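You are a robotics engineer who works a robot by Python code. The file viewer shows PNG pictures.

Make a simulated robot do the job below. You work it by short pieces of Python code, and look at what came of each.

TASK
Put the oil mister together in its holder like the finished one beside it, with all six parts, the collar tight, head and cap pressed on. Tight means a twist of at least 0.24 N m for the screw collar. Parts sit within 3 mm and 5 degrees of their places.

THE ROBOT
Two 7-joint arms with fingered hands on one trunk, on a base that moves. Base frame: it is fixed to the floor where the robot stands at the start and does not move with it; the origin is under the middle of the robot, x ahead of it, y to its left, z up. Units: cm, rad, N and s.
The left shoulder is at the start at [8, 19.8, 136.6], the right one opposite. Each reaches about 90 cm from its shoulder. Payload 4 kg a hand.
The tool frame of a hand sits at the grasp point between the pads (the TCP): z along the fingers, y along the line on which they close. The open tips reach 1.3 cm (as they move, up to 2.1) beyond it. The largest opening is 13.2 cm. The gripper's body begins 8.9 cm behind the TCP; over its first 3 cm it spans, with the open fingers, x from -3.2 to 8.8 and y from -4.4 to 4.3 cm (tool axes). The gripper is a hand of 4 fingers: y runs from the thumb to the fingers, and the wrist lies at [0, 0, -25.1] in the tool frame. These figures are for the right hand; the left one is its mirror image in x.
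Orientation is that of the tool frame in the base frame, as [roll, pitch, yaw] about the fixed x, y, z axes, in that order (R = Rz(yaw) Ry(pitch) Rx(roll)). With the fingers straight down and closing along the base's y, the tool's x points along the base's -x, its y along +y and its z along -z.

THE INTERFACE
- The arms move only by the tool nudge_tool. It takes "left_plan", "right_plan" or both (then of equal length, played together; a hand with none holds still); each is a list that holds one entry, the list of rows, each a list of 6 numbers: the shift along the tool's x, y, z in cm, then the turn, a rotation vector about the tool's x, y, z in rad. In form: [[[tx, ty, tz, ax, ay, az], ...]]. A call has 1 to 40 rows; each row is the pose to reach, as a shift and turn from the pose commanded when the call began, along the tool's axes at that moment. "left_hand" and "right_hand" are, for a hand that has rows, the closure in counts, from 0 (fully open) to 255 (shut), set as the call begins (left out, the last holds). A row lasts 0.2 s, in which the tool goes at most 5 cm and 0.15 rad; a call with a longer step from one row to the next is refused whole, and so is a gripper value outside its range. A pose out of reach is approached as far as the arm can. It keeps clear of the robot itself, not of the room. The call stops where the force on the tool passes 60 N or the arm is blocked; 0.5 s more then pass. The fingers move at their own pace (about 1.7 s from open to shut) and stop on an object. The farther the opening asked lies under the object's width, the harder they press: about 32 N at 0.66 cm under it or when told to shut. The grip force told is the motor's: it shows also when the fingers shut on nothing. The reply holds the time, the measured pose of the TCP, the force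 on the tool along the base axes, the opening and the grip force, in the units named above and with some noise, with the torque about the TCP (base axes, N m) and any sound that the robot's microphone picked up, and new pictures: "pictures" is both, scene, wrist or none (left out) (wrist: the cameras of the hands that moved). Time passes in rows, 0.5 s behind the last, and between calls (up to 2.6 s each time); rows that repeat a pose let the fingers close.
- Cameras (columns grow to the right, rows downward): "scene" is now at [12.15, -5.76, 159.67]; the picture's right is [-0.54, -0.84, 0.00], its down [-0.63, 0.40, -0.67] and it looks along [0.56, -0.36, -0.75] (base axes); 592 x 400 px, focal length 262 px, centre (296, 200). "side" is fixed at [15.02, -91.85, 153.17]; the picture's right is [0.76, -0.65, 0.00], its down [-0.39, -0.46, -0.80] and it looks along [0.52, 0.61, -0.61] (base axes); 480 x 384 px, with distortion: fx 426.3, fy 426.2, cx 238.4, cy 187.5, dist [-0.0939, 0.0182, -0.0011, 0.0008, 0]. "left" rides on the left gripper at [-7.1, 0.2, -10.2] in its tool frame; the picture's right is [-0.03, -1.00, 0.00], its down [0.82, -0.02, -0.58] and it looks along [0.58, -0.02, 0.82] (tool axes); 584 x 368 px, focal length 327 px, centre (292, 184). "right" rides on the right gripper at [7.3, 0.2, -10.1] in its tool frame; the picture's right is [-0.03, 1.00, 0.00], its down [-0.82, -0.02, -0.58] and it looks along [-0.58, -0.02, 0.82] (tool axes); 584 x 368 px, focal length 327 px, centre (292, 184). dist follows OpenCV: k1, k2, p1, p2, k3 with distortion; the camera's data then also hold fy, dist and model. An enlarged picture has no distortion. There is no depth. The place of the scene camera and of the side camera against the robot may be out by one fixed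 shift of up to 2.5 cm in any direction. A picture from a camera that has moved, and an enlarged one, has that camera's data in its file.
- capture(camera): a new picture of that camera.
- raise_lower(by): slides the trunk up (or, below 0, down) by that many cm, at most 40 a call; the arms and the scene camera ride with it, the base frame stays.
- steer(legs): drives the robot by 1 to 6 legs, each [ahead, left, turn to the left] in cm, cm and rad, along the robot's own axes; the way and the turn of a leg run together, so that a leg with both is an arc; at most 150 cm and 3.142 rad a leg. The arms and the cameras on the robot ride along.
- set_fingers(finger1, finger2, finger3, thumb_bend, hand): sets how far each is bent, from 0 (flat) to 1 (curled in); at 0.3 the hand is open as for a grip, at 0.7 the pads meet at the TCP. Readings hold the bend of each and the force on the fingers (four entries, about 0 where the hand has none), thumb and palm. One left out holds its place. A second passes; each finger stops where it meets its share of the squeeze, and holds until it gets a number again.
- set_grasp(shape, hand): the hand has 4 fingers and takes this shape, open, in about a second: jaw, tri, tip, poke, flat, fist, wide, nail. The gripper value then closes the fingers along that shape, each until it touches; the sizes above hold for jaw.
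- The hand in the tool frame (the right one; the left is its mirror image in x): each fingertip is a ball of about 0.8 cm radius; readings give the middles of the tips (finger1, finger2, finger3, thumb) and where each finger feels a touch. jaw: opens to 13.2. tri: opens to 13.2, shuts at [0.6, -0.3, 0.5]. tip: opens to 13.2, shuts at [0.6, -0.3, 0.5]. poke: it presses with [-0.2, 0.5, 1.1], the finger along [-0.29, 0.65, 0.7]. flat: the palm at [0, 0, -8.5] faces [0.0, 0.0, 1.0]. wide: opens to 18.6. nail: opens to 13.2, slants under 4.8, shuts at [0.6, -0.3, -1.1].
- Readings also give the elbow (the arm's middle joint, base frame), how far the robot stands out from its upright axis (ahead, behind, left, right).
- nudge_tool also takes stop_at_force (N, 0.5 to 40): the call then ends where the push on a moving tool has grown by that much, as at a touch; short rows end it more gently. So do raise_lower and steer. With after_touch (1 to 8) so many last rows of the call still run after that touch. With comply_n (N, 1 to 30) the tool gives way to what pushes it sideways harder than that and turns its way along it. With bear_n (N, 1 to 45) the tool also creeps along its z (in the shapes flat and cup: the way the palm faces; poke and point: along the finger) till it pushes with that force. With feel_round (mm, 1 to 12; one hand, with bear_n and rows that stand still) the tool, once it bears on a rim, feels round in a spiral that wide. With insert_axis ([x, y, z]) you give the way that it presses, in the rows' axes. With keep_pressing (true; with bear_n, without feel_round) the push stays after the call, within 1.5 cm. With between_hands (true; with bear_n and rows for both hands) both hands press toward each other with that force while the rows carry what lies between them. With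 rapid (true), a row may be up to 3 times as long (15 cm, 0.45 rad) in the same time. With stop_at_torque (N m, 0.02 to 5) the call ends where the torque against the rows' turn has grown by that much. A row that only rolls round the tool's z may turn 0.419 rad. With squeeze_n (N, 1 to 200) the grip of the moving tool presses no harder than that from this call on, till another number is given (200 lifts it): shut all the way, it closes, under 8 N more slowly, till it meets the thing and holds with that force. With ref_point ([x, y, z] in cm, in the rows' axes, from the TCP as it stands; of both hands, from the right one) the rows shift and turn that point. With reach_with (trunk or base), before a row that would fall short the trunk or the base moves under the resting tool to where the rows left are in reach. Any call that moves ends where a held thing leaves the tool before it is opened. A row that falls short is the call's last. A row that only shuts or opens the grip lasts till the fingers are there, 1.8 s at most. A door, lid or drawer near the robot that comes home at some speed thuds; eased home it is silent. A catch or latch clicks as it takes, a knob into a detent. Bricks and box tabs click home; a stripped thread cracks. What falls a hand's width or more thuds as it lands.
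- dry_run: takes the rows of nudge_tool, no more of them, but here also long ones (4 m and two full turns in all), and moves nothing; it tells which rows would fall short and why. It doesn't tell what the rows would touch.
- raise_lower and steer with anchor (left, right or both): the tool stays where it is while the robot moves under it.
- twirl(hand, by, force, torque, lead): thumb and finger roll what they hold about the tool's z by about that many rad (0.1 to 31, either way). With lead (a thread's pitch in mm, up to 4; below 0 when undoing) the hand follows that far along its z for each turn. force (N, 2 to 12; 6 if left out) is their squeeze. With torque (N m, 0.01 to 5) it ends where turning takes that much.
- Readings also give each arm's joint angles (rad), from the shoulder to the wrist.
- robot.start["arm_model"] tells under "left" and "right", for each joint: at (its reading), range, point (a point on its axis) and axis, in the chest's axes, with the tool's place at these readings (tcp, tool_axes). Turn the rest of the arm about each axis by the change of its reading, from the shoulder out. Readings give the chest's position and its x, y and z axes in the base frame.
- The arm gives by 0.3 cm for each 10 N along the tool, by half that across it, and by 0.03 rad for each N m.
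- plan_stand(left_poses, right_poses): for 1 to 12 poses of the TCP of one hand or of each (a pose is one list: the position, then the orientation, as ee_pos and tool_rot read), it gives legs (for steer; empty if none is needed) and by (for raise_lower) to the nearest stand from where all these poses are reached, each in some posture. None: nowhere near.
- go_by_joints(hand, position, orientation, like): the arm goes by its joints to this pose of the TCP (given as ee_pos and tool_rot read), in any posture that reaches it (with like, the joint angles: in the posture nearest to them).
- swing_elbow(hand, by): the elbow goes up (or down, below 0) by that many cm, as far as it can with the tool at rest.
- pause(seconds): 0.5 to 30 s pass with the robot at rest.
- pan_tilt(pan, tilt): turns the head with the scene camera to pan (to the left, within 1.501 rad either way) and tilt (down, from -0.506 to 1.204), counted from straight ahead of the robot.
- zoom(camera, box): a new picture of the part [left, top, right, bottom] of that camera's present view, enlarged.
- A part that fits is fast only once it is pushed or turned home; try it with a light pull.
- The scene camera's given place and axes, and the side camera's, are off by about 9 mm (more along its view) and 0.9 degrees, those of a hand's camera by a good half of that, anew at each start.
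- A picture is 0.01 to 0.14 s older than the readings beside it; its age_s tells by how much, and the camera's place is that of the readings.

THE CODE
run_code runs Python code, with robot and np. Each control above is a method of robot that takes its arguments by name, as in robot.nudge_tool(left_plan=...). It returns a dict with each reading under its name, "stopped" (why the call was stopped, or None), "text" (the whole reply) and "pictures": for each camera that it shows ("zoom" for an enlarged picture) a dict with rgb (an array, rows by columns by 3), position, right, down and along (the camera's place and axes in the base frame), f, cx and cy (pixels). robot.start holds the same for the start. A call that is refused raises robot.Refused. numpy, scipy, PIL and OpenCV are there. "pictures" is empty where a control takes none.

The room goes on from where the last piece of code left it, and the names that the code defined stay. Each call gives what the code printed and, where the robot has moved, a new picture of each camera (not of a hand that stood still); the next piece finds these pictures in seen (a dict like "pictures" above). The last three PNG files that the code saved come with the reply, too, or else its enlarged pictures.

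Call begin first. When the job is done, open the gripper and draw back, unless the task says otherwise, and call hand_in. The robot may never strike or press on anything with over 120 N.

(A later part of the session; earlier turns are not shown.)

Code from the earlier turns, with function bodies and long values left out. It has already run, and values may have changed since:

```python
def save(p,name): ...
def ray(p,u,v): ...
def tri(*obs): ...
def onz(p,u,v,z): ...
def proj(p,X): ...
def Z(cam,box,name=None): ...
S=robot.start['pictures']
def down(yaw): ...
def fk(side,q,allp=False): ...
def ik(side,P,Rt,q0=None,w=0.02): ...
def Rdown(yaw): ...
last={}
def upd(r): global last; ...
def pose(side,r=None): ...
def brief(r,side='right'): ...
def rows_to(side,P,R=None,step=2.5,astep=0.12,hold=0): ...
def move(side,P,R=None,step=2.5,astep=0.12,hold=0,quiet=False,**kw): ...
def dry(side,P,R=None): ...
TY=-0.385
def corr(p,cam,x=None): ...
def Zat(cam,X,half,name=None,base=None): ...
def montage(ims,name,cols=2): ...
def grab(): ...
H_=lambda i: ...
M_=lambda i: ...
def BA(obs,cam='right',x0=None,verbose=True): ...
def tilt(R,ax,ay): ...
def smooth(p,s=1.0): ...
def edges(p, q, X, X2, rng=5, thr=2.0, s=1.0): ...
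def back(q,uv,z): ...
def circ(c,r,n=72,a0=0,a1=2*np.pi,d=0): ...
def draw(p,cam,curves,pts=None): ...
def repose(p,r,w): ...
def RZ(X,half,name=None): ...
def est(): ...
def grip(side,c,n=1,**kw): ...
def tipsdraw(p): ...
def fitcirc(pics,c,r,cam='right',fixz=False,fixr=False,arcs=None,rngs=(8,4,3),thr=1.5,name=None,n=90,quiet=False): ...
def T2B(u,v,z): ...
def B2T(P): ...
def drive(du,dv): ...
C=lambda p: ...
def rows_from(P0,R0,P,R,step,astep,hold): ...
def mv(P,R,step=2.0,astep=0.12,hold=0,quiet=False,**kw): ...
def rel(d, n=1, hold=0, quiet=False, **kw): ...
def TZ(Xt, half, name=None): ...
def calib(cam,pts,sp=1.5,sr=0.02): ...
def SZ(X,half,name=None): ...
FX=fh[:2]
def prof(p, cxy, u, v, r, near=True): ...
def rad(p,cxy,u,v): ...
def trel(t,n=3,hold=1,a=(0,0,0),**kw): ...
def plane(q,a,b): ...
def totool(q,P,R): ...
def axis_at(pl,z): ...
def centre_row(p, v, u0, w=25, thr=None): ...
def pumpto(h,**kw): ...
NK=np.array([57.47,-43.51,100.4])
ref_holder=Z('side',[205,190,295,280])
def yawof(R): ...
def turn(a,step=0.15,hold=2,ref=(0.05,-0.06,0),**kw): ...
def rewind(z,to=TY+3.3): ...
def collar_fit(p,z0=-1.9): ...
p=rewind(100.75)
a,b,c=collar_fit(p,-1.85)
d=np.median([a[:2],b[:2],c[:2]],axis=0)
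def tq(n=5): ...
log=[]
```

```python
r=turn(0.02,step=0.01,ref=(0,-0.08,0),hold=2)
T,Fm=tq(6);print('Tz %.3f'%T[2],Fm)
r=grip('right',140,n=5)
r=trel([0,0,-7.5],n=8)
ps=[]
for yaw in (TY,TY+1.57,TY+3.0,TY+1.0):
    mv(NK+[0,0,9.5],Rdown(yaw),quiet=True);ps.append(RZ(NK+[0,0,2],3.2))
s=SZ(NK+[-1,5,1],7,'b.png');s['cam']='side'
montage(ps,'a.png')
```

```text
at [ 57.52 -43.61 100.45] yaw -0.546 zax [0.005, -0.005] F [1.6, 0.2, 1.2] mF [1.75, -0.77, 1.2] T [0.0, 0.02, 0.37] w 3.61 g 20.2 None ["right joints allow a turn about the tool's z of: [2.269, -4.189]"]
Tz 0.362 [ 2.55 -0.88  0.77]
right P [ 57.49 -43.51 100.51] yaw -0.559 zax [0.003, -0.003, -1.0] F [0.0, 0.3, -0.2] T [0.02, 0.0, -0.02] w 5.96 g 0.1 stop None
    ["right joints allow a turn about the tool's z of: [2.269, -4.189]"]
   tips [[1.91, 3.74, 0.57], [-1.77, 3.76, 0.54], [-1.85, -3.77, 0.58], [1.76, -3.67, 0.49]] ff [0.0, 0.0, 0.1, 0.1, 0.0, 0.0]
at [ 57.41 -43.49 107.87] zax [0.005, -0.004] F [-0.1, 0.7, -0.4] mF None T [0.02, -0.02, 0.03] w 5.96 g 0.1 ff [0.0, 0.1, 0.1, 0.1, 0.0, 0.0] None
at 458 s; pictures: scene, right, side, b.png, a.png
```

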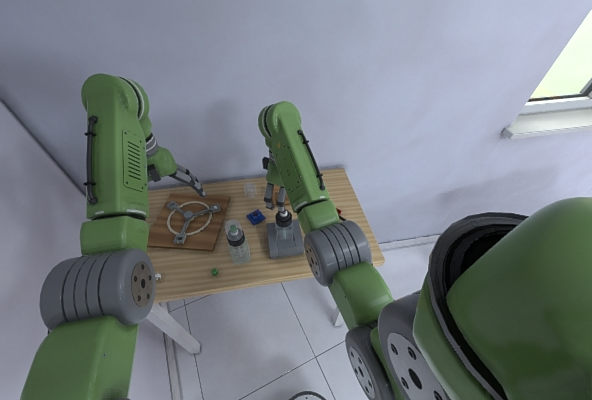

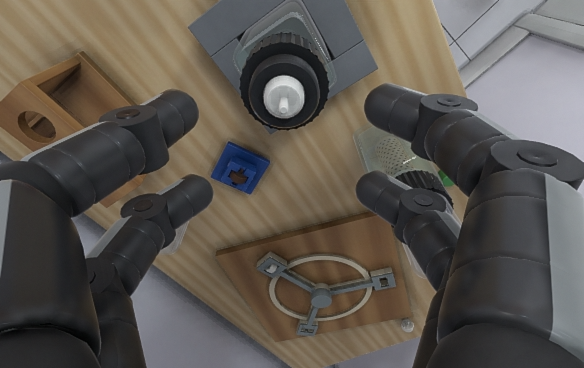

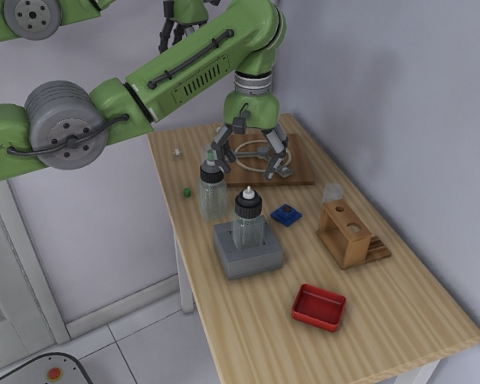

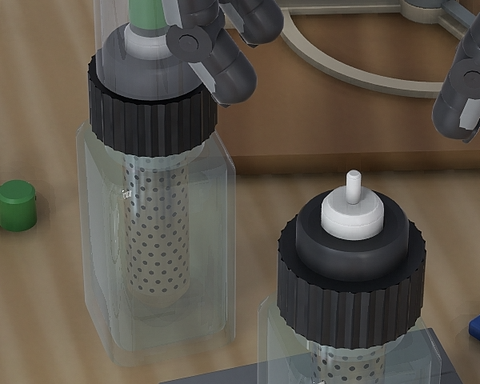

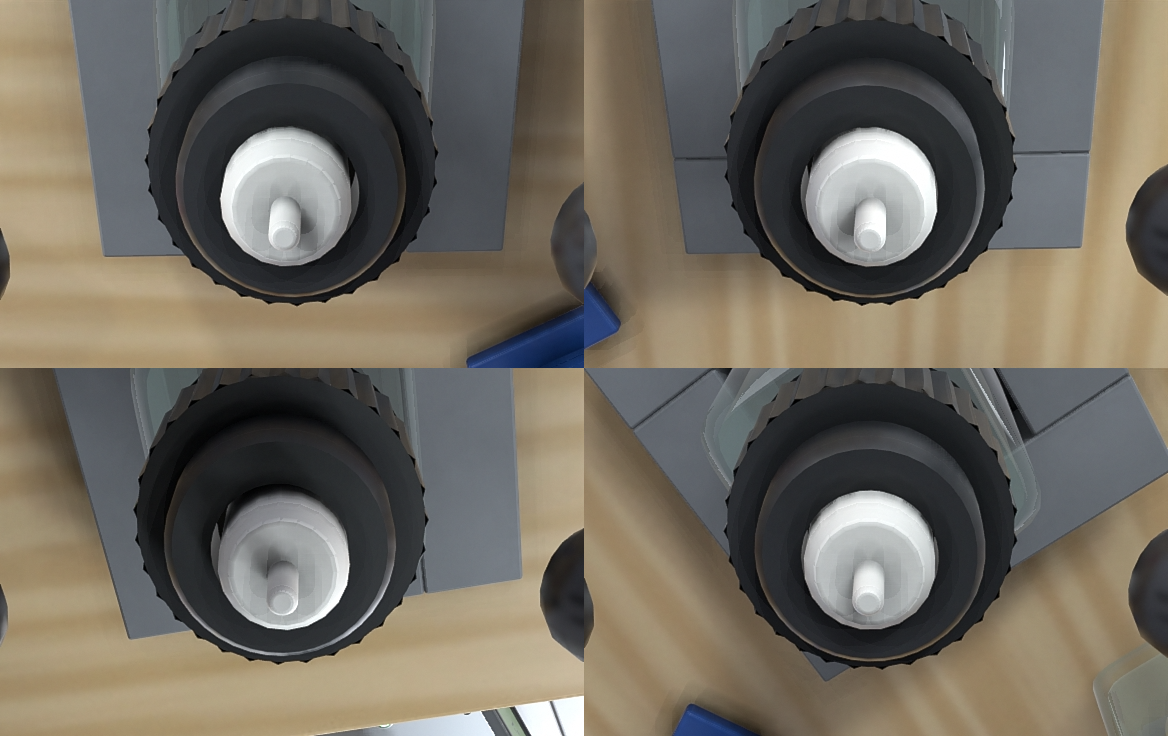

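```python
ST,e=tri((C(ps[0]),285,237),(C(ps[1]),285,238),(C(ps[2]),282,233),(C(ps[3]),283,232));print('stem',ST,e)
HT,e=tri((C(ps[0]),286,208),(C(ps[1]),287,208),(C(ps[2]),284,204),(C(ps[3]),286,203));print('housing top',HT,e)
cs3=fitcirc(ps,[57.47,-43.5,101.1],2.58,arcs=(-1.6,1.6),rngs=(10,5,3))
print('mine: bottom',prof(s,cs3[:2],350,348,2.65),'shoulder',prof(s,cs3[:2],352,291,2.65),'boss top',prof(s,cs3[:2],353,242,1.15))
print('fin: bottom',prof(s,FX,155,157,2.65),'shoulder',prof(s,FX,155,105,2.65),'boss top',prof(s,FX,151,60,1.15))
for uv in [(213,60),(213,180)]: print('left wall',B2T(onz(seen['left'] if 'left' in seen else S['left'],*uv,0)),B2T(onz(S['left'],*uv,0)))
PL,RL=pose('left');print(B2T(PL))
dry('left',T2B(48,16,112),RL)
```

```text
stem [ 57.53 -43.56 104.66] [0.08, 0.06, 0.07, 0.06]
housing top [ 57.51 -43.56 103.41] [0.08, 0.05, 0.06, 0.03]
circle [57.511, -43.429, 101.414, 2.536] n 298 med res 0.018
mine: bottom 98.84601359188586 shoulder 101.44249223827484 boss top 102.42671838992263
fin: bottom 97.21546300896114 shoulder 99.76862119397634 boss top 100.92390765090134
left wall [28.46 26.03  0.  ] [25.29 38.39  0.  ]
left wall [-26.06  10.8    0.  ] [-26.36  24.01  -0.  ]
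[ 65.14   9.05 119.51]
every row is in reach
left fingertips at the last pose, as now bent (base frame): [[52.1, 4.4, 111.6], [48.5, 4.4, 111.6], [48.5, -10.4, 111.6], [52.1, -10.4, 111.6]]
at 458 s; pictures: scene, side
```

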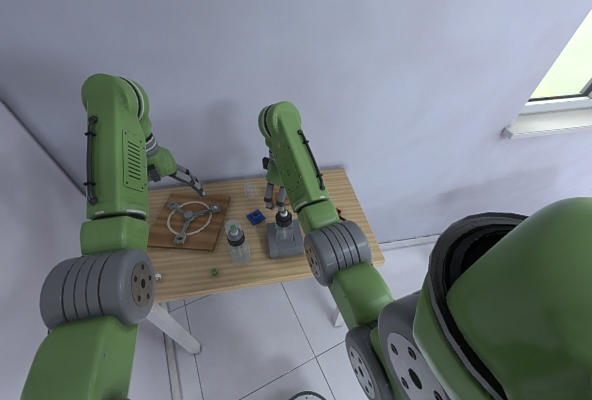

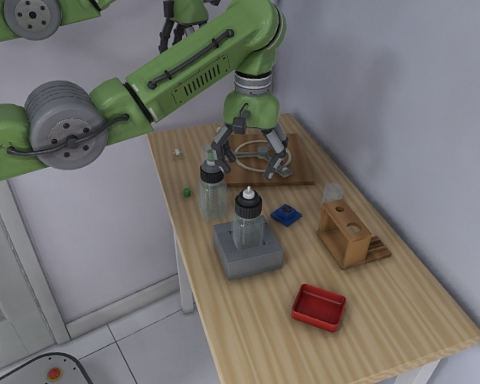

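```python
move('left',T2B(48,16,112),RL)
dry('left',T2B(36,17,101),RL)
move('left',T2B(36,17,101),RL)
HD=np.array([59.5,-18.3,87.7])
mv(T2B(62,-8,112),Rdown(TY-0.3),step=2)
mv(T2B(59,7,111),Rdown(TY-1.08),step=2)
hv=[]
mv(T2B(58.5,9,99),Rdown(TY-1.08),step=1.5,stop_at_force=4)
hv.append(RZ(HD,2.2))
print(last['right_elbow'],last['right_joint angles'])
s=SZ(HD,2);s['cam']='side'
montage(hv+[s],'a.png')
```

```text
left P [ 50.32  -2.94 112.15] yaw 0.004 zax [0.001, -0.002, -1.0] F [0.1, -0.4, 0.4] T [0.02, 0.03, -0.01] w 13.2 g 0.1 stop None
    ["left joints allow a turn about the tool's z of: [0.349, -5.585]"]
every row is in reach
left fingertips at the last pose, as now bent (base frame): [[41.5, 9.6, 100.5], [37.9, 9.6, 100.5], [37.9, -5.2, 100.4], [41.5, -5.2, 100.4]]
left P [ 39.74   2.23 100.93] yaw 0.002 zax [-0.002, 0.002, -1.0] F [-0.9, 0.0, -0.3] T [0.01, -0.01, -0.01] w 13.2 g 0.1 stop None
    ["left joints allow a turn about the tool's z of: [0.698, -5.76]"]
at [ 54.48 -30.64 111.66] err [ 0.02  0.06 -0.34] rerr [-0.004, 0.003, -0.001] F [-0.5, -0.2, 0.2] T [0.01, 0.0, -0.01] w 5.96 g 0.1 None 
at [ 57.26 -15.67 111.04] err [-0.05  0.    0.04] rerr [0.002, -0.002, -0.005] F [0.6, 0.4, -0.7] T [-0.03, 0.02, 0.01] w 5.96 g 0.1 None 
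at [ 57.66 -13.65  99.  ] err [ 0.06 -0.02  0.  ] rerr [0.001, 0.002, 0.004] F [0.3, 0.8, 0.1] T [-0.02, 0.0, -0.01] w 5.96 g 0.0 None 
[29.07, -25.67, 121.41] [-0.389, 0.414, 0.562, 0.805, 2.351, 2.224, 2.632]
at 473 s; pictures: scene, right, left, side, a.png
```

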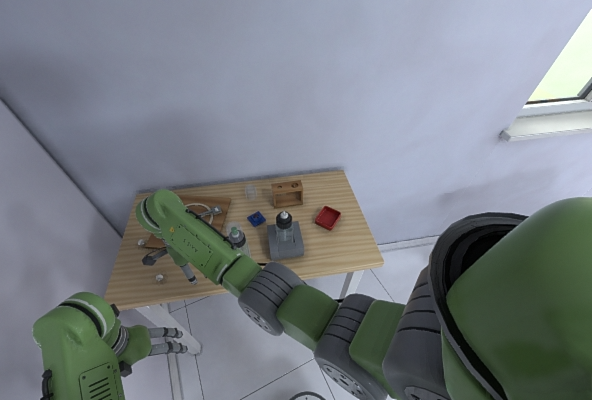

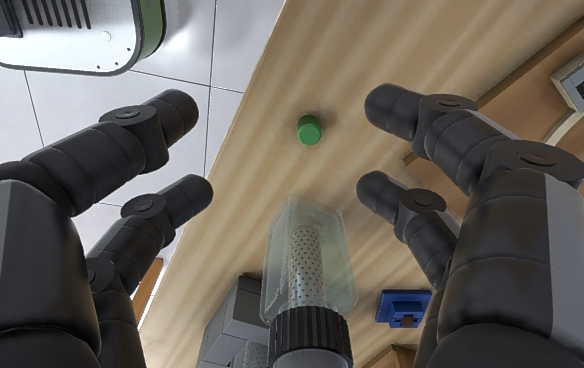

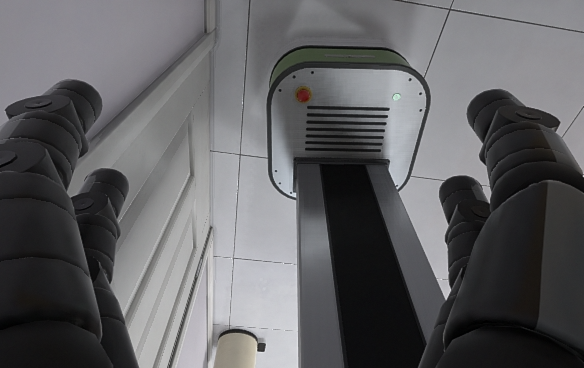

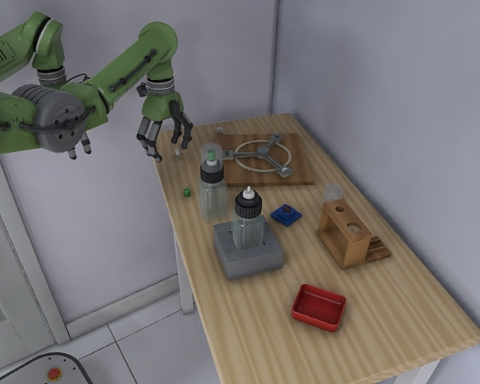

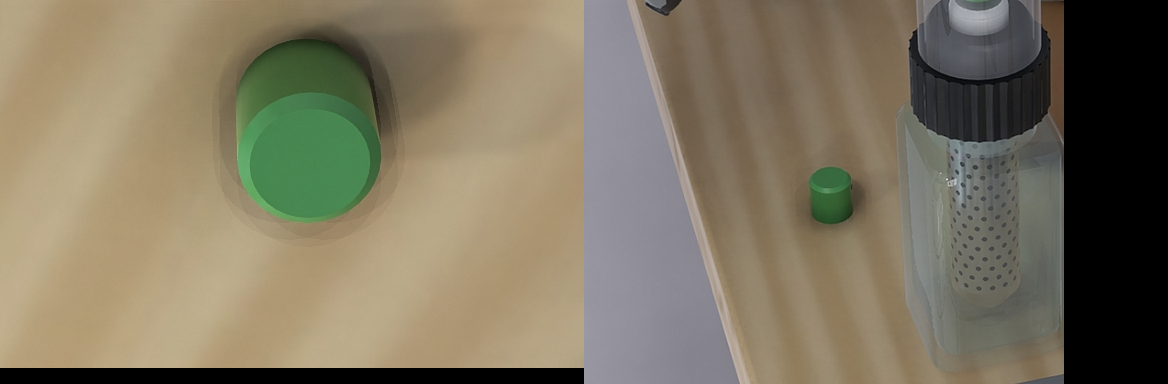

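```python
mv(T2B(57,8,97),Rdown(TY+0.0),step=1.5,stop_at_force=4);hv.append(RZ(HD,2.2))
mv(T2B(60,8,93),Rdown(TY-1.08),step=1.5,stop_at_force=4);hv.append(RZ(HD,2.2))
c,e=tri((C(hv[0]),310,164),(C(s),247,178));print(c,e)
montage(hv,'a.png')
```

```text
at [ 55.87 -14.05  96.93] err [ 0.04 -0.05 -0.07] rerr [-0.003, -0.004, 0.002] F [-0.6, 0.0, -0.4] T [0.0, 0.0, 0.01] w 5.96 g 0.0 None 
at [ 58.61 -15.13  93.06] err [ 0.   -0.01  0.06] rerr [0.0, -0.001, -0.004] F [0.7, 0.1, -0.1] T [-0.02, 0.01, 0.01] w 5.96 g 0.1 None 
[ 59.82 -18.01  87.96] [0.18, 0.18]
at 478 s; pictures: scene, right, side, a.png
```

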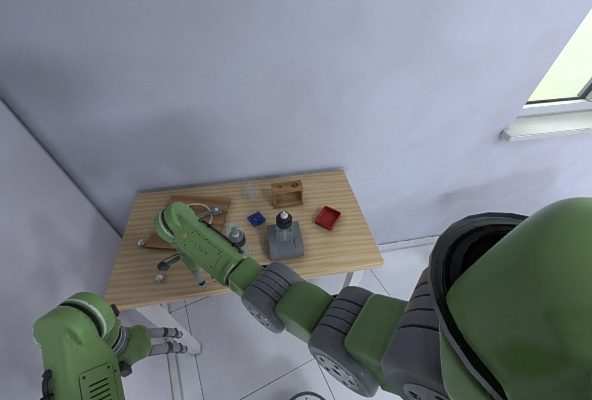

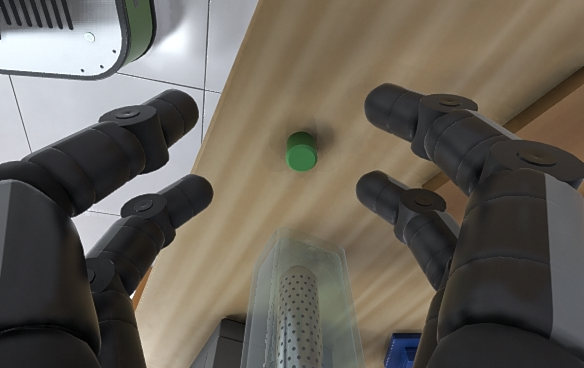

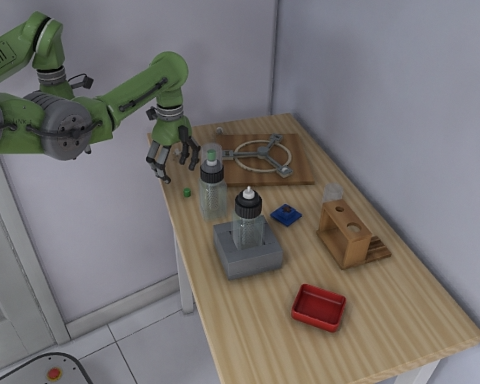

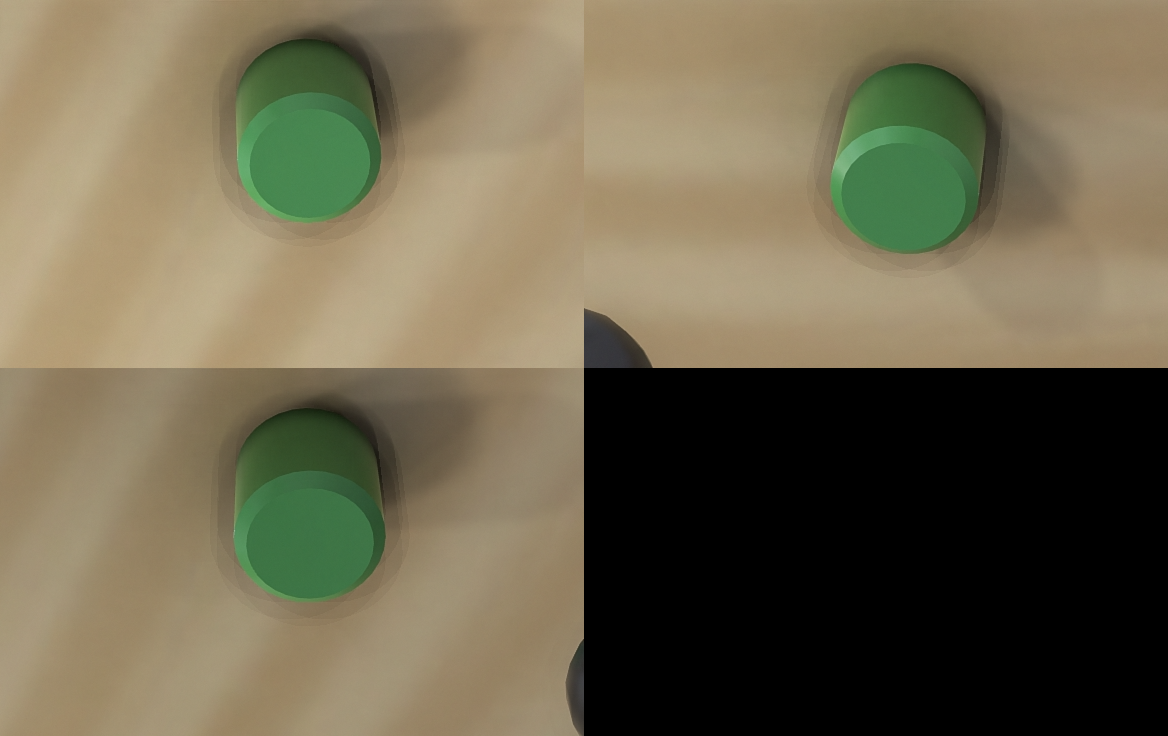

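```python
c,e=tri((C(hv[0]),310,164),(C(hv[1]),319,197),(C(hv[2]),310,176));print(c,e)
ht=fitcirc(hv,c,0.75,rngs=(4,3,3),thr=0.7,arcs=(1.2,2*np.pi-1.2))
hb=fitcirc(hv,np.r_[ht[:2],86.0],0.9,rngs=(8,4,3),arcs=(1.8,2*np.pi-1.8),fixr=True)
print('r',rad(hv[2],ht[:2],234,165),rad(hv[2],ht[:2],385,165),'bottom',[prof(p,ht[:2],u,v,0.9) for p,u,v in [(hv[0],308,39),(hv[1],328,63),(hv[2],308,40)]])
P,R=est();f=repose(robot.capture(camera='right')['pictures']['right'],last,.5)
for uv in [(283,227),(345,250),(258,262)]: print(R.T@(onz(C(f),*uv,86.0)-ht[:3]))
print(R.T@(np.r_[FX,100]-ht[:3]))
montage([draw(p,'right',[circ(ht[:3],ht[3]),circ(hb[:3],hb[3])]) for p in hv],'a.png')
```

```text
[ 59.71 -18.08  87.77] [0.07, 0.05, 0.03]
circle [59.738, -18.119, 87.769, 0.746] n 206 med res 0.007
circle [59.738, -18.105, 86.024, 0.9] n 210 med res 0.007
r 0.897552923109475 -0.8862907124953574 bottom [np.float64(85.77076611750569), np.float64(86.05303055664629), np.float64(85.98601650691052)]
[-6.65 -1.35  1.77]
[-9.16  3.3   1.77]
[-10.3   -3.47   1.76]
[ -9.9   -0.39 -12.23]
at 478 s; pictures: a.png
```

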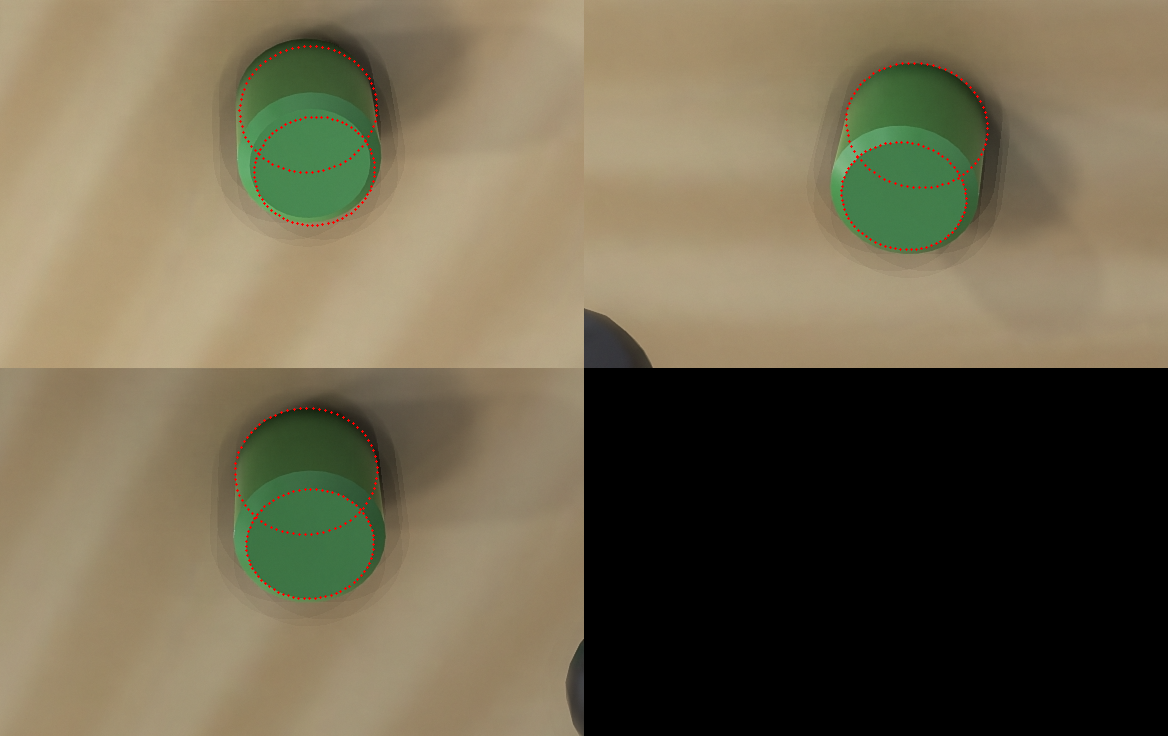

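```python
HD=ht[:3].copy();RH=Rdown(TY-1.08)
off=np.array([-1.8,0,0])
mv(HD+[0,0,2.5]-RH@off,RH,step=1,right_hand=196,hold=4,stop_at_force=3)
p=TZ([-1.8,0,3.0],2.4);xt=fitcirc([p],[-1.8,0,2.5],0.746,fixr=True,fixz=True,rngs=(12,5,3),thr=0.7)
xb=fitcirc([p],xt[:3]+[0,0,1.77],0.9,fixr=True,fixz=True,rngs=(8,4,3),arcs=(1.8,2*np.pi-1.8))
P,R=est();print(P[2]-HD[2],last['right_fingertips'])
montage([draw(p,'right',[circ(xt[:3],xt[3]),circ(xb[:3],xb[3])]),Z('side',[130,70,250,230])],'a.png')
```

```text
at [ 59.49 -16.36  90.39] err [-0.06 -0.03  0.12] rerr [0.001, 0.001, -0.003] F [0.7, -0.2, 0.9] T [-0.01, 0.04, -0.04] w 2.95 g 0.1 None 
circle [-1.706, -0.036, 2.5, 0.746] n 84 med res 0.004
circle [-1.711, -0.024, 4.27, 0.9] n 76 med res 0.002
2.6220440137984014 [[1.79, 2.26, 0.45], [-1.71, 2.27, 0.43], [-1.83, -2.37, 0.51], [1.84, -2.36, 0.6]]
at 480 s; pictures: scene, right, side, a.png
```

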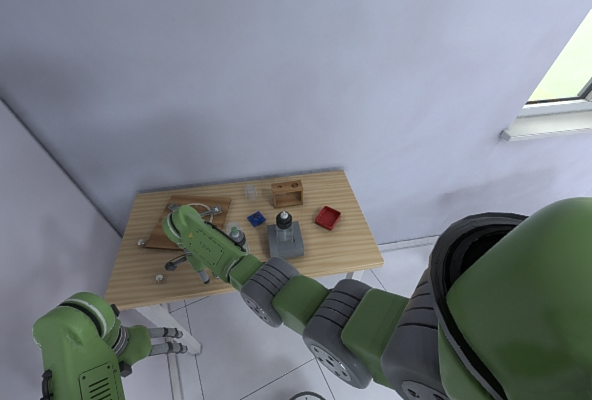

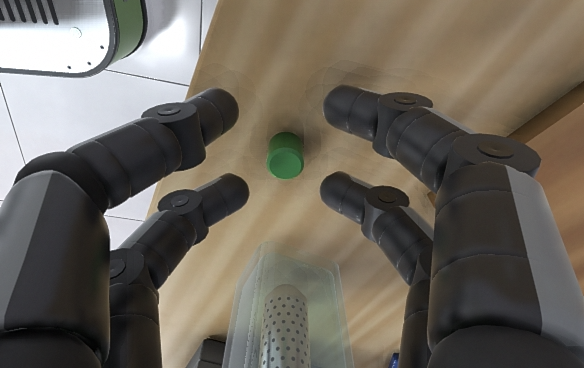

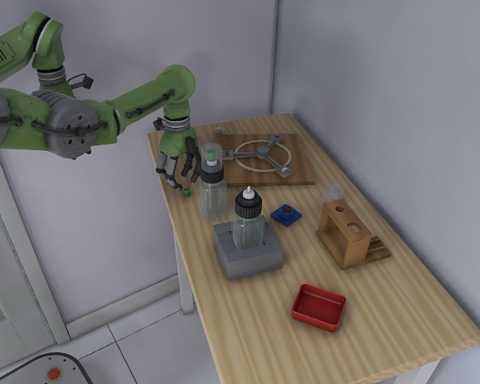

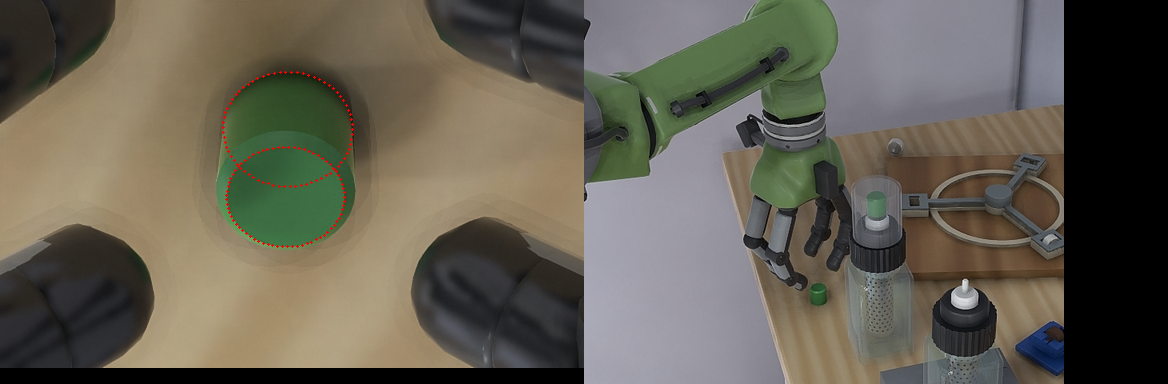

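```python
r=trel([0.03,-0.03,2.87],n=8,stop_at_force=2.5)
P,R=est();print(P[2]-HD[2])
p=TZ([-1.8,0,0.4],2.2);xt=fitcirc([p],[-1.8,0,-0.3],0.746,fixr=True,rngs=(12,5,3),thr=0.7)
xb=fitcirc([p],xt[:3]+[0,0,1.77],0.9,fixr=True,rngs=(8,4,3),arcs=(1.8,2*np.pi-1.8))
montage([draw(p,'right',[circ(xt[:3],xt[3]),circ(xb[:3],xb[3])]),SZ(HD,2)],'a.png')
```

```text
at [ 59.47 -16.25  87.45] zax [-0.002, 0.001] F [-0.8, 0.7, 1.2] mF None T [-0.03, 0.01, -0.03] w 2.96 g 0.0 ff [0.0, 0.1, 0.9, 0.0, 0.1, 0.1] None 
-0.3222665190996139
circle [-1.799, -0.069, -0.271, 0.746] n 86 med res 0.001
circle [-1.683, -0.042, 1.32, 0.9] n 77 med res 0.003
at 482 s; pictures: scene, right, side, a.png
```

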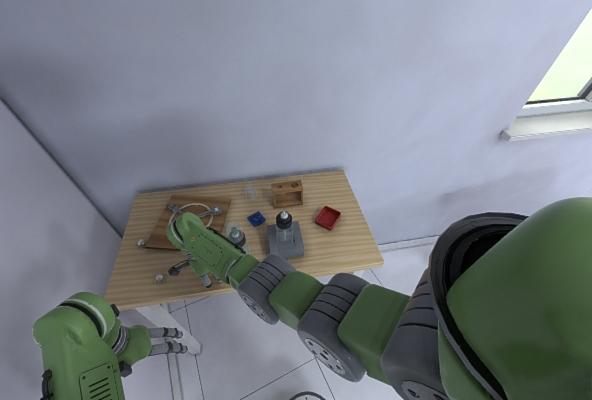

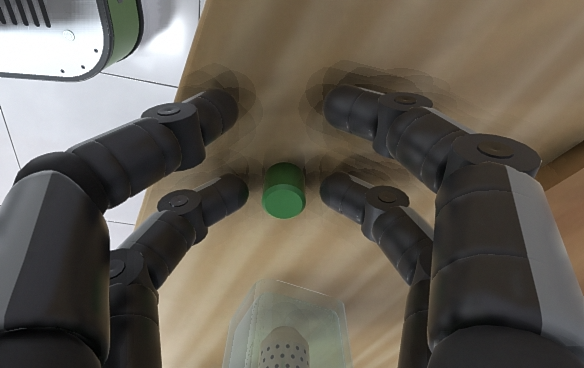

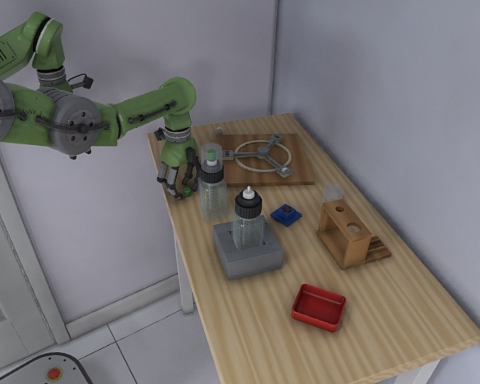

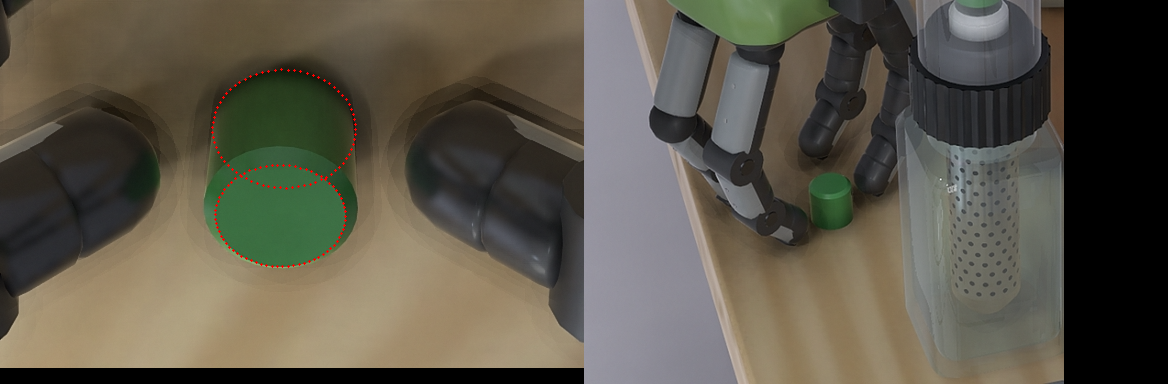

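```python
r=trel([0.06,-0.05,-0.2],n=1)
r=grip('right',255,n=8,squeeze_n=6);print(r.get('right_touch'))
a=TZ([-1.8,0,0.4],2.2)
r=trel([0,0,-1.5],n=5);print(r['right_fingertips'],r.get('right_touch'))
p=TZ([-1.8,0,0.4],2.2);xt=fitcirc([p],[-1.8,0,-0.2],0.746,fixr=True,rngs=(12,5,3),thr=0.7)
xb=fitcirc([p],xt[:3]+[0,0,1.77],0.9,fixr=True,fixz=True,rngs=(8,4,3),arcs=(2.1,2*np.pi-2.1))
montage([a,draw(p,'right',[circ(xt[:3],xt[3]),circ(xb[:3],xb[3])]),SZ(HD+[0,0,1.5],2)],'a.png')
```

```text
at [ 59.44 -16.19  87.59] zax [-0.002, 0.0] F [-0.7, 0.1, 0.0] mF None T [-0.03, -0.01, 0.02] w 2.96 g 0.1 ff [0.0, 0.0, 0.1, 0.0, 0.0, 0.1] None 
right P [ 59.44 -16.17  87.56] yaw -1.468 zax [-0.002, -0.0, -1.0] F [-0.2, 0.4, -0.4] T [-0.03, 0.02, 0.0] w 0.01 g 5.7 stop None
    ["right joints allow a turn about the tool's z of: [0.175, -5.934]"]
   tips [[1.84, 0.79, 0.51], [-1.78, 1.61, 0.49], [-1.79, -1.32, 0.51], [1.9, -0.29, 0.5]] ff [0.0, 5.0, 5.1, 0.0, 0.1, 0.1]
[None, [-1.84, 1.05, 0.58], [-1.87, -0.79, 0.59], None]
at [ 59.24 -16.2   89.07] zax [-0.0, 0.001] F [-0.6, -0.1, -0.3] mF None T [0.0, 0.02, 0.02] w 0.01 g 6.2 ff [0.0, 5.1, 5.0, 0.0, 0.0, 0.0] None 
[[1.84, 0.79, 0.51], [-1.78, 1.61, 0.49], [-1.79, -1.32, 0.51], [1.9, -0.29, 0.5]] [None, [-1.89, 1.03, 0.55], [-1.9, -0.9, 0.62], None]
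circle [-1.896, 0.062, -0.178, 0.746] n 84 med res 0.002
circle [-1.893, 0.054, 1.592, 0.9] n 90 med res 0.000
at 487 s; pictures: scene, right, side, a.png
```

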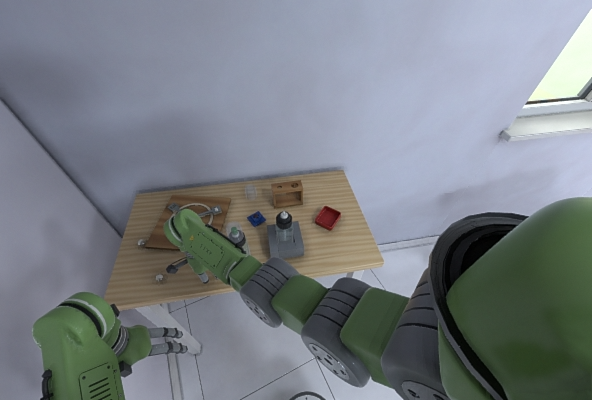

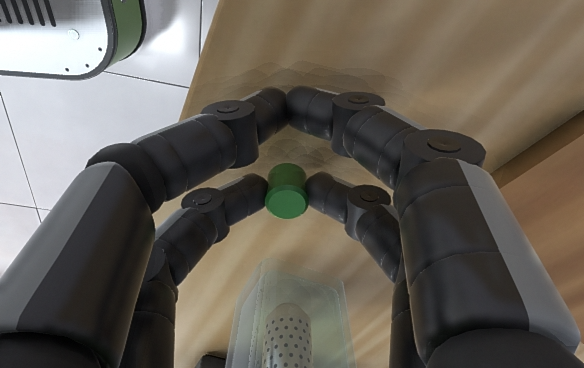

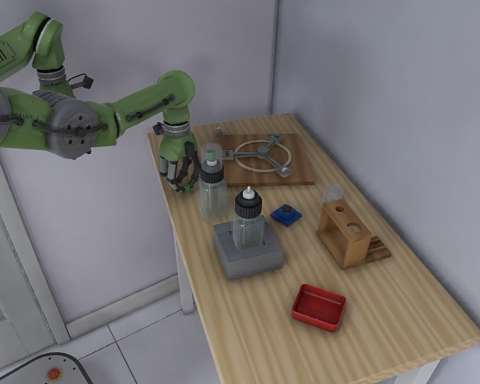

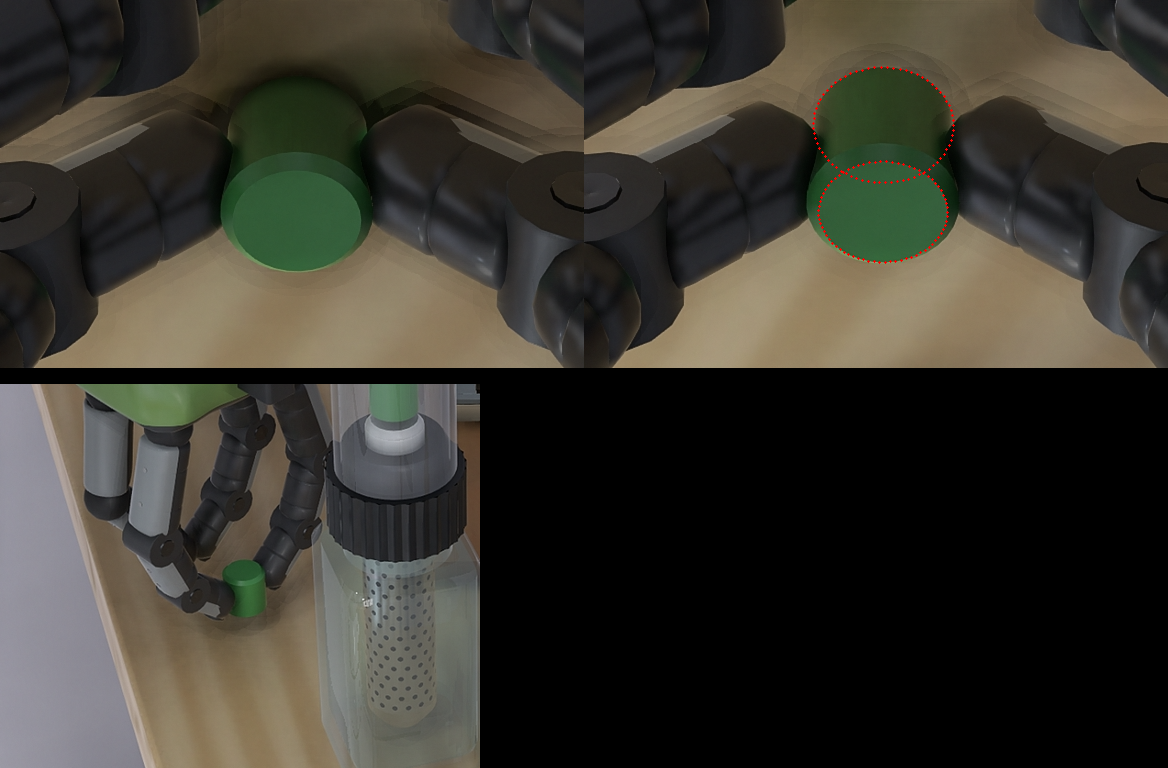

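```python
P,R=est()
mv(np.r_[P[:2],100],RH,step=1.2,stop_at_force=4)
mv(np.r_[P[:2],110],RH,step=1.5)
ho=np.array([-1.89,0.06,1.6])
mv(ST+[0,0,4]-RH@ho,RH,step=1.5)
mv(ST+[0,0,1.2]-RH@ho,RH,step=0.7,hold=1)
P,R=est();st=R.T@(ST-P);print(st,last['right_fingertips'],last.get('right_touch'))
p=TZ([-1.85,0,2.0],2.6);xt=fitcirc([p],[-1.89,0.06,-0.18],0.746,fixr=True,rngs=(8,5,3),thr=0.7)
xb=fitcirc([p],xt[:3]+[0,0,1.77],0.9,fixr=True,fixz=True,rngs=(8,4,3),arcs=(2.1,2*np.pi-2.1))
s=SZ(ST+[0,0,0.5],2);s['cam']='side'
sc_=Zat('scene',ST,2);
montage([draw(p,'right',[circ(xt[:3],xt[3]),circ(xb[:3],xb[3]),circ(st,0.25,12),circ(st+[0,0,1.25],0.9)]),p,s,sc_],'a.png')
```

```text
at [ 59.38 -16.23 100.07] err [ 0.14 -0.03  0.07] rerr [0.001, 0.001, 0.006] F [-0.3, 0.5, 1.5] T [-0.01, -0.01, 0.01] w 0.01 g 6.4 None 
at [ 59.4  -16.16 110.  ] err [0.16 0.04 0.  ] rerr [0.004, -0.003, -0.004] F [0.0, 0.8, 0.5] T [0.01, -0.01, -0.03] w 0.01 g 5.9 None 
at [ 57.18 -41.66 110.38] err [-0.08  0.03  0.12] rerr [-0.003, 0.002, -0.003] F [-0.2, -0.1, -0.1] T [0.02, 0.01, -0.02] w 0.01 g 6.2 None 
at [ 57.32 -41.66 107.5 ] err [0.06 0.03 0.05] rerr [-0.001, 0.005, 0.006] F [-1.1, 0.1, -0.9] T [0.0, -0.01, 0.0] w 0.01 g 6.5 None 
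[-1.91  0.    2.85] [[1.84, 0.79, 0.51], [-1.77, 1.5, 0.45], [-1.79, -1.32, 0.51], [1.9, -0.29, 0.5]] [None, [-1.88, 1.05, 0.58], [-1.92, -0.82, 0.67], None]
circle [-1.778, 0.069, -0.346, 0.746] n 84 med res 0.007
circle [-1.792, 0.059, 1.424, 0.9] n 89 med res 0.003
at 500 s; pictures: scene, right, side, a.png
```

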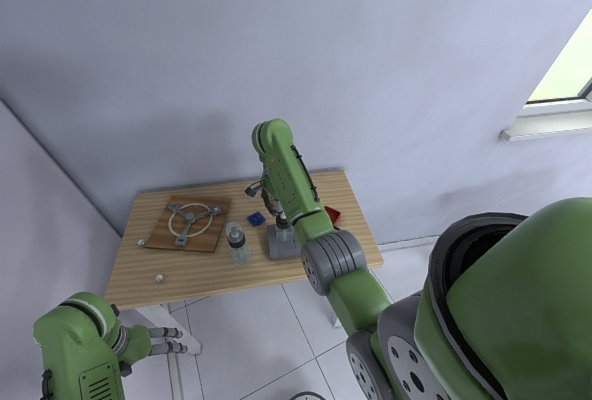

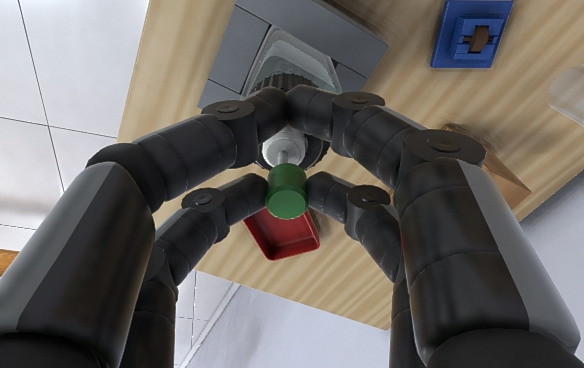

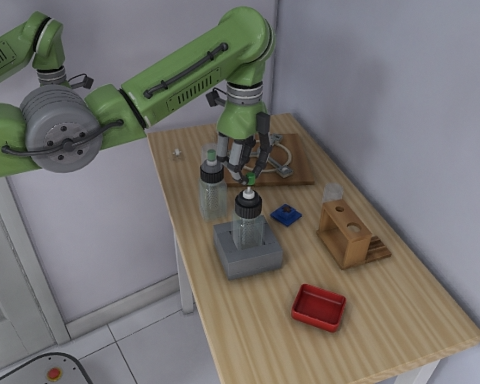

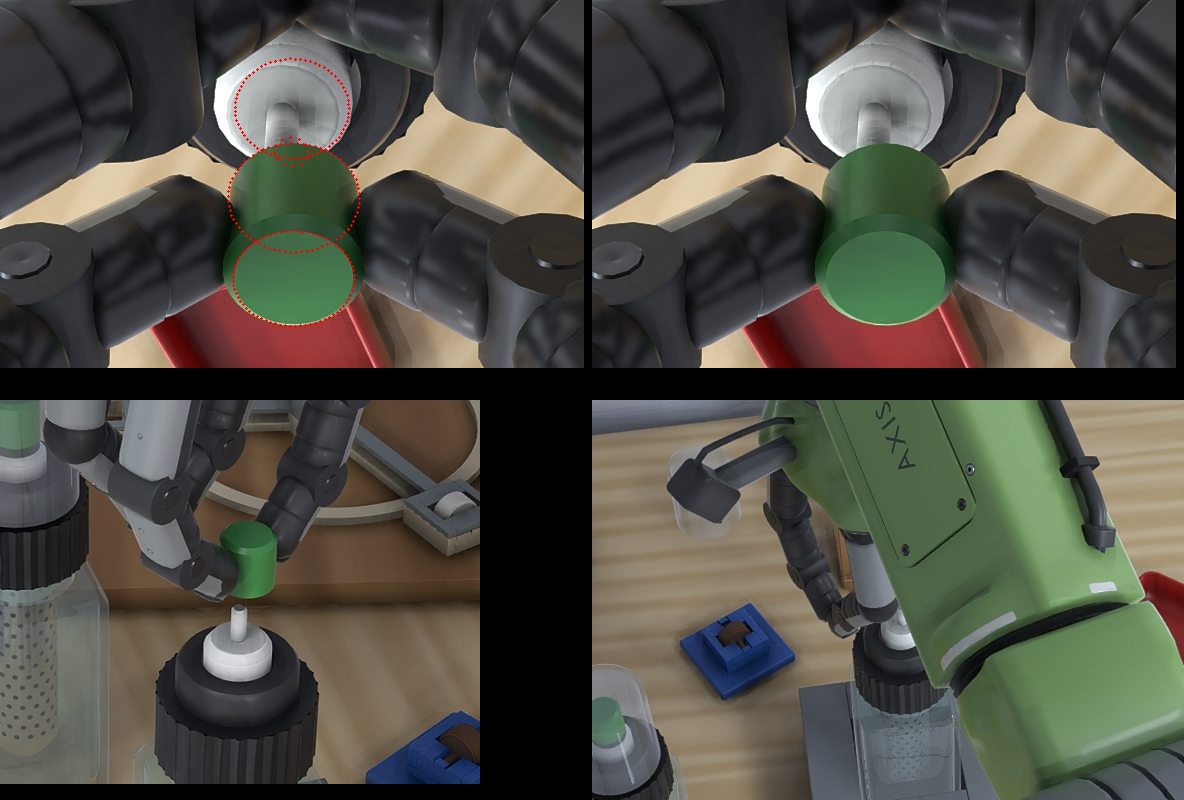

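```python
def green_mid(s,v,u0,w=45):
    im=smooth(s,0.7)[int(v)-1:int(v)+2].mean(0);g=im[:,1]-0.5*(im[:,0]+im[:,2]);seg=g[int(u0-w):int(u0+w)]
    idx=np.where(seg>0.4*np.percentile(seg,90))[0];return int(u0-w)+(idx[0]+idx[-1])/2+0.5,idx[-1]-idx[0]+1
def side_off(s,uv,Xref):
    # horizontal offset (cm, along the picture's right) of the ray through uv from the vertical line through Xref
    o,d=ray(C(s),*uv);h=d[:2]/np.linalg.norm(d[:2]);w=np.array(Xref[:2])-o[:2];return h[0]*w[1]-h[1]*w[0],np.array([h[1],-h[0],0])
print(green_mid(s,140,248),centre_row(s,222,239,14))
oh,e_=side_off(s,(green_mid(s,140,248)[0],140),ST);os_,_=side_off(s,(centre_row(s,222,239,14)[0],222),ST);print(oh,os_,e_,R.T@e_)
hc=fitcirc([p],st+[0.05,-0.13,1.25],0.88,fixz=True,rngs=(6,4,3),thr=0.7,arcs=(1.0,2*np.pi-1.0),name='a.png')
print(onz(C(p),282,130,3.5))
```

```text
(np.float64(250.0), np.int64(56)) (np.float64(238.5), np.int64(16))
0.2520031610583757 -0.007303633928309239 [ 0.73 -0.68  0.  ] [-0.76  0.65 -0.  ]
circle [-2.002, -0.147, 4.099, 0.894] n 90 med res 0.004
[-1.91 -0.15  3.5 ]
at 500 s; pictures: a.png
```

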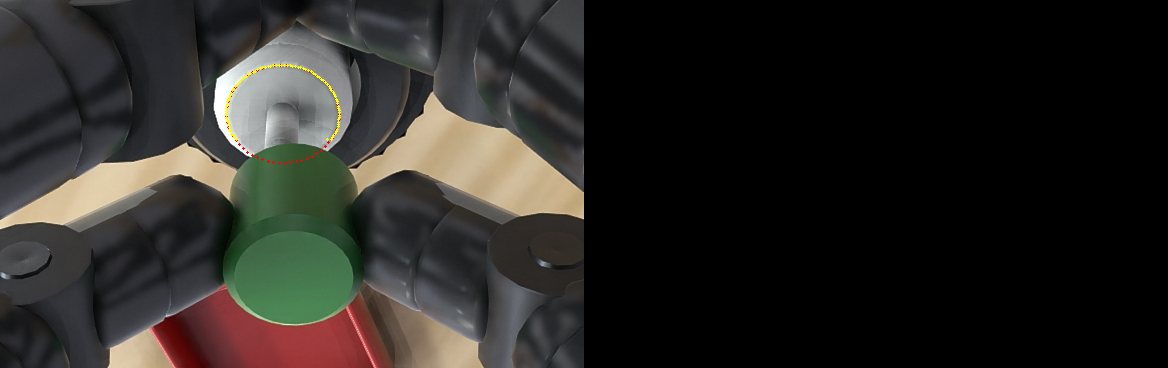

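```python
r=trel([0.11,-0.2,0.65],n=3,hold=2)
def headcheck():
    P,R=est();st=R.T@(ST-P);print('stem by pose',st)
    p=TZ([-1.85,0,1.5],2.2);xt=fitcirc([p],[-1.89,0.06,-0.2],0.746,fixr=True,fixz=True,rngs=(8,5,3),thr=0.7)
    xb=fitcirc([p],xt[:3]+[0,0,1.77],0.9,fixr=True,fixz=True,rngs=(8,4,3),arcs=(2.1,2*np.pi-2.1))
    s=Z('side',[232,165,272,197]);s['cam']='side'
    return p,s,xt,xb,st
p,s,xt,xb,st=headcheck()
hc=fitcirc([p],[-1.85,0.05,3.15],0.894,fixr=True,fixz=True,rngs=(10,5,3),thr=0.7,arcs=(1.7,2*np.pi-1.7))
montage([draw(p,'right',[circ(hc[:3],hc[3]),circ(xb[:3],0.9)]),s],'a.png')
```

```text
at [ 57.08 -41.53 106.75] zax [-0.005, -0.001] F [0.0, 0.2, -0.2] mF [0.2, -0.2, -0.15] T [0.0, -0.01, 0.02] w 0.01 g 5.8 ff [0.0, 5.1, 5.0, 0.1, 0.0, 0.0] None 
stem by pose [-2.06  0.24  2.09]
circle [-1.887, 0.063, -0.2, 0.746] n 82 med res 0.007
circle [-1.881, 0.054, 1.57, 0.9] n 90 med res 0.003
circle [-1.977, 0.075, 3.15, 0.894] n 90 med res 0.003
at 501 s; pictures: scene, right, side, a.png
```

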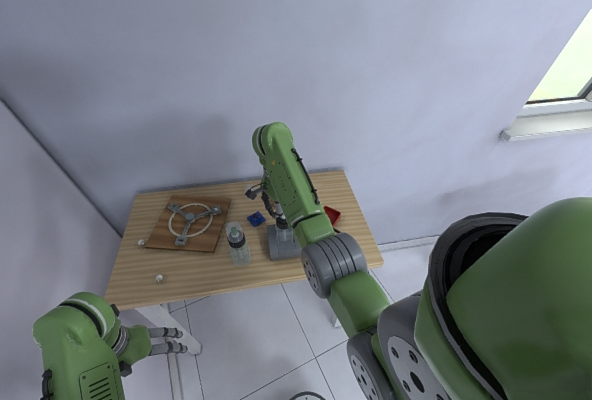

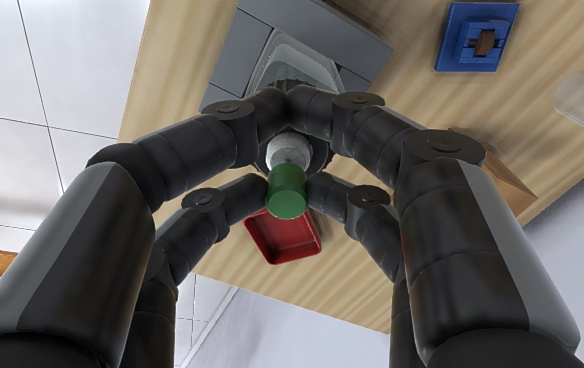

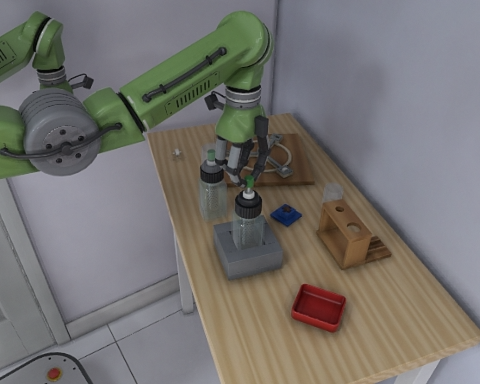

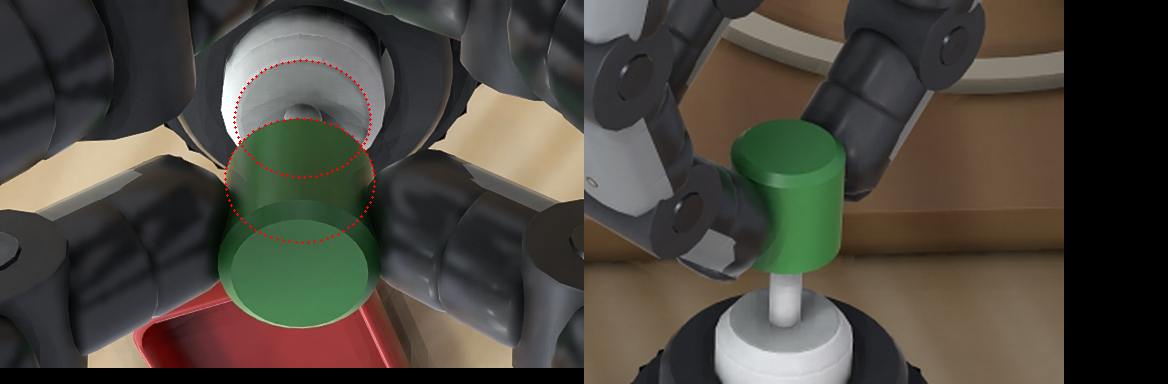

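```python
r=trel([-0.02,0.01,1.4],n=20,hold=0,stop_at_force=2.5)
p,s,xt,xb,st=headcheck()
montage([p,s],'a.png')
```

```text
at [ 57.11 -41.58 106.37] zax [-0.005, -0.001] F [0.0, -0.1, 0.0] mF None T [-0.01, 0.05, -0.02] w 0.01 g 5.9 ff [0.0, 5.0, 5.4, 0.0, 0.1, 0.0] stopped in row 11 (right hand): the force on the tool changed by as much as was asked; the commanded pose now lies on the row's line, as far along as the tool got 
stem by pose [-2.01  0.21  1.71]
circle [-1.886, 0.054, -0.2, 0.746] n 83 med res 0.009
circle [-1.882, 0.042, 1.57, 0.9] n 85 med res 0.003
at 504 s; pictures: scene, right, side, a.png
```

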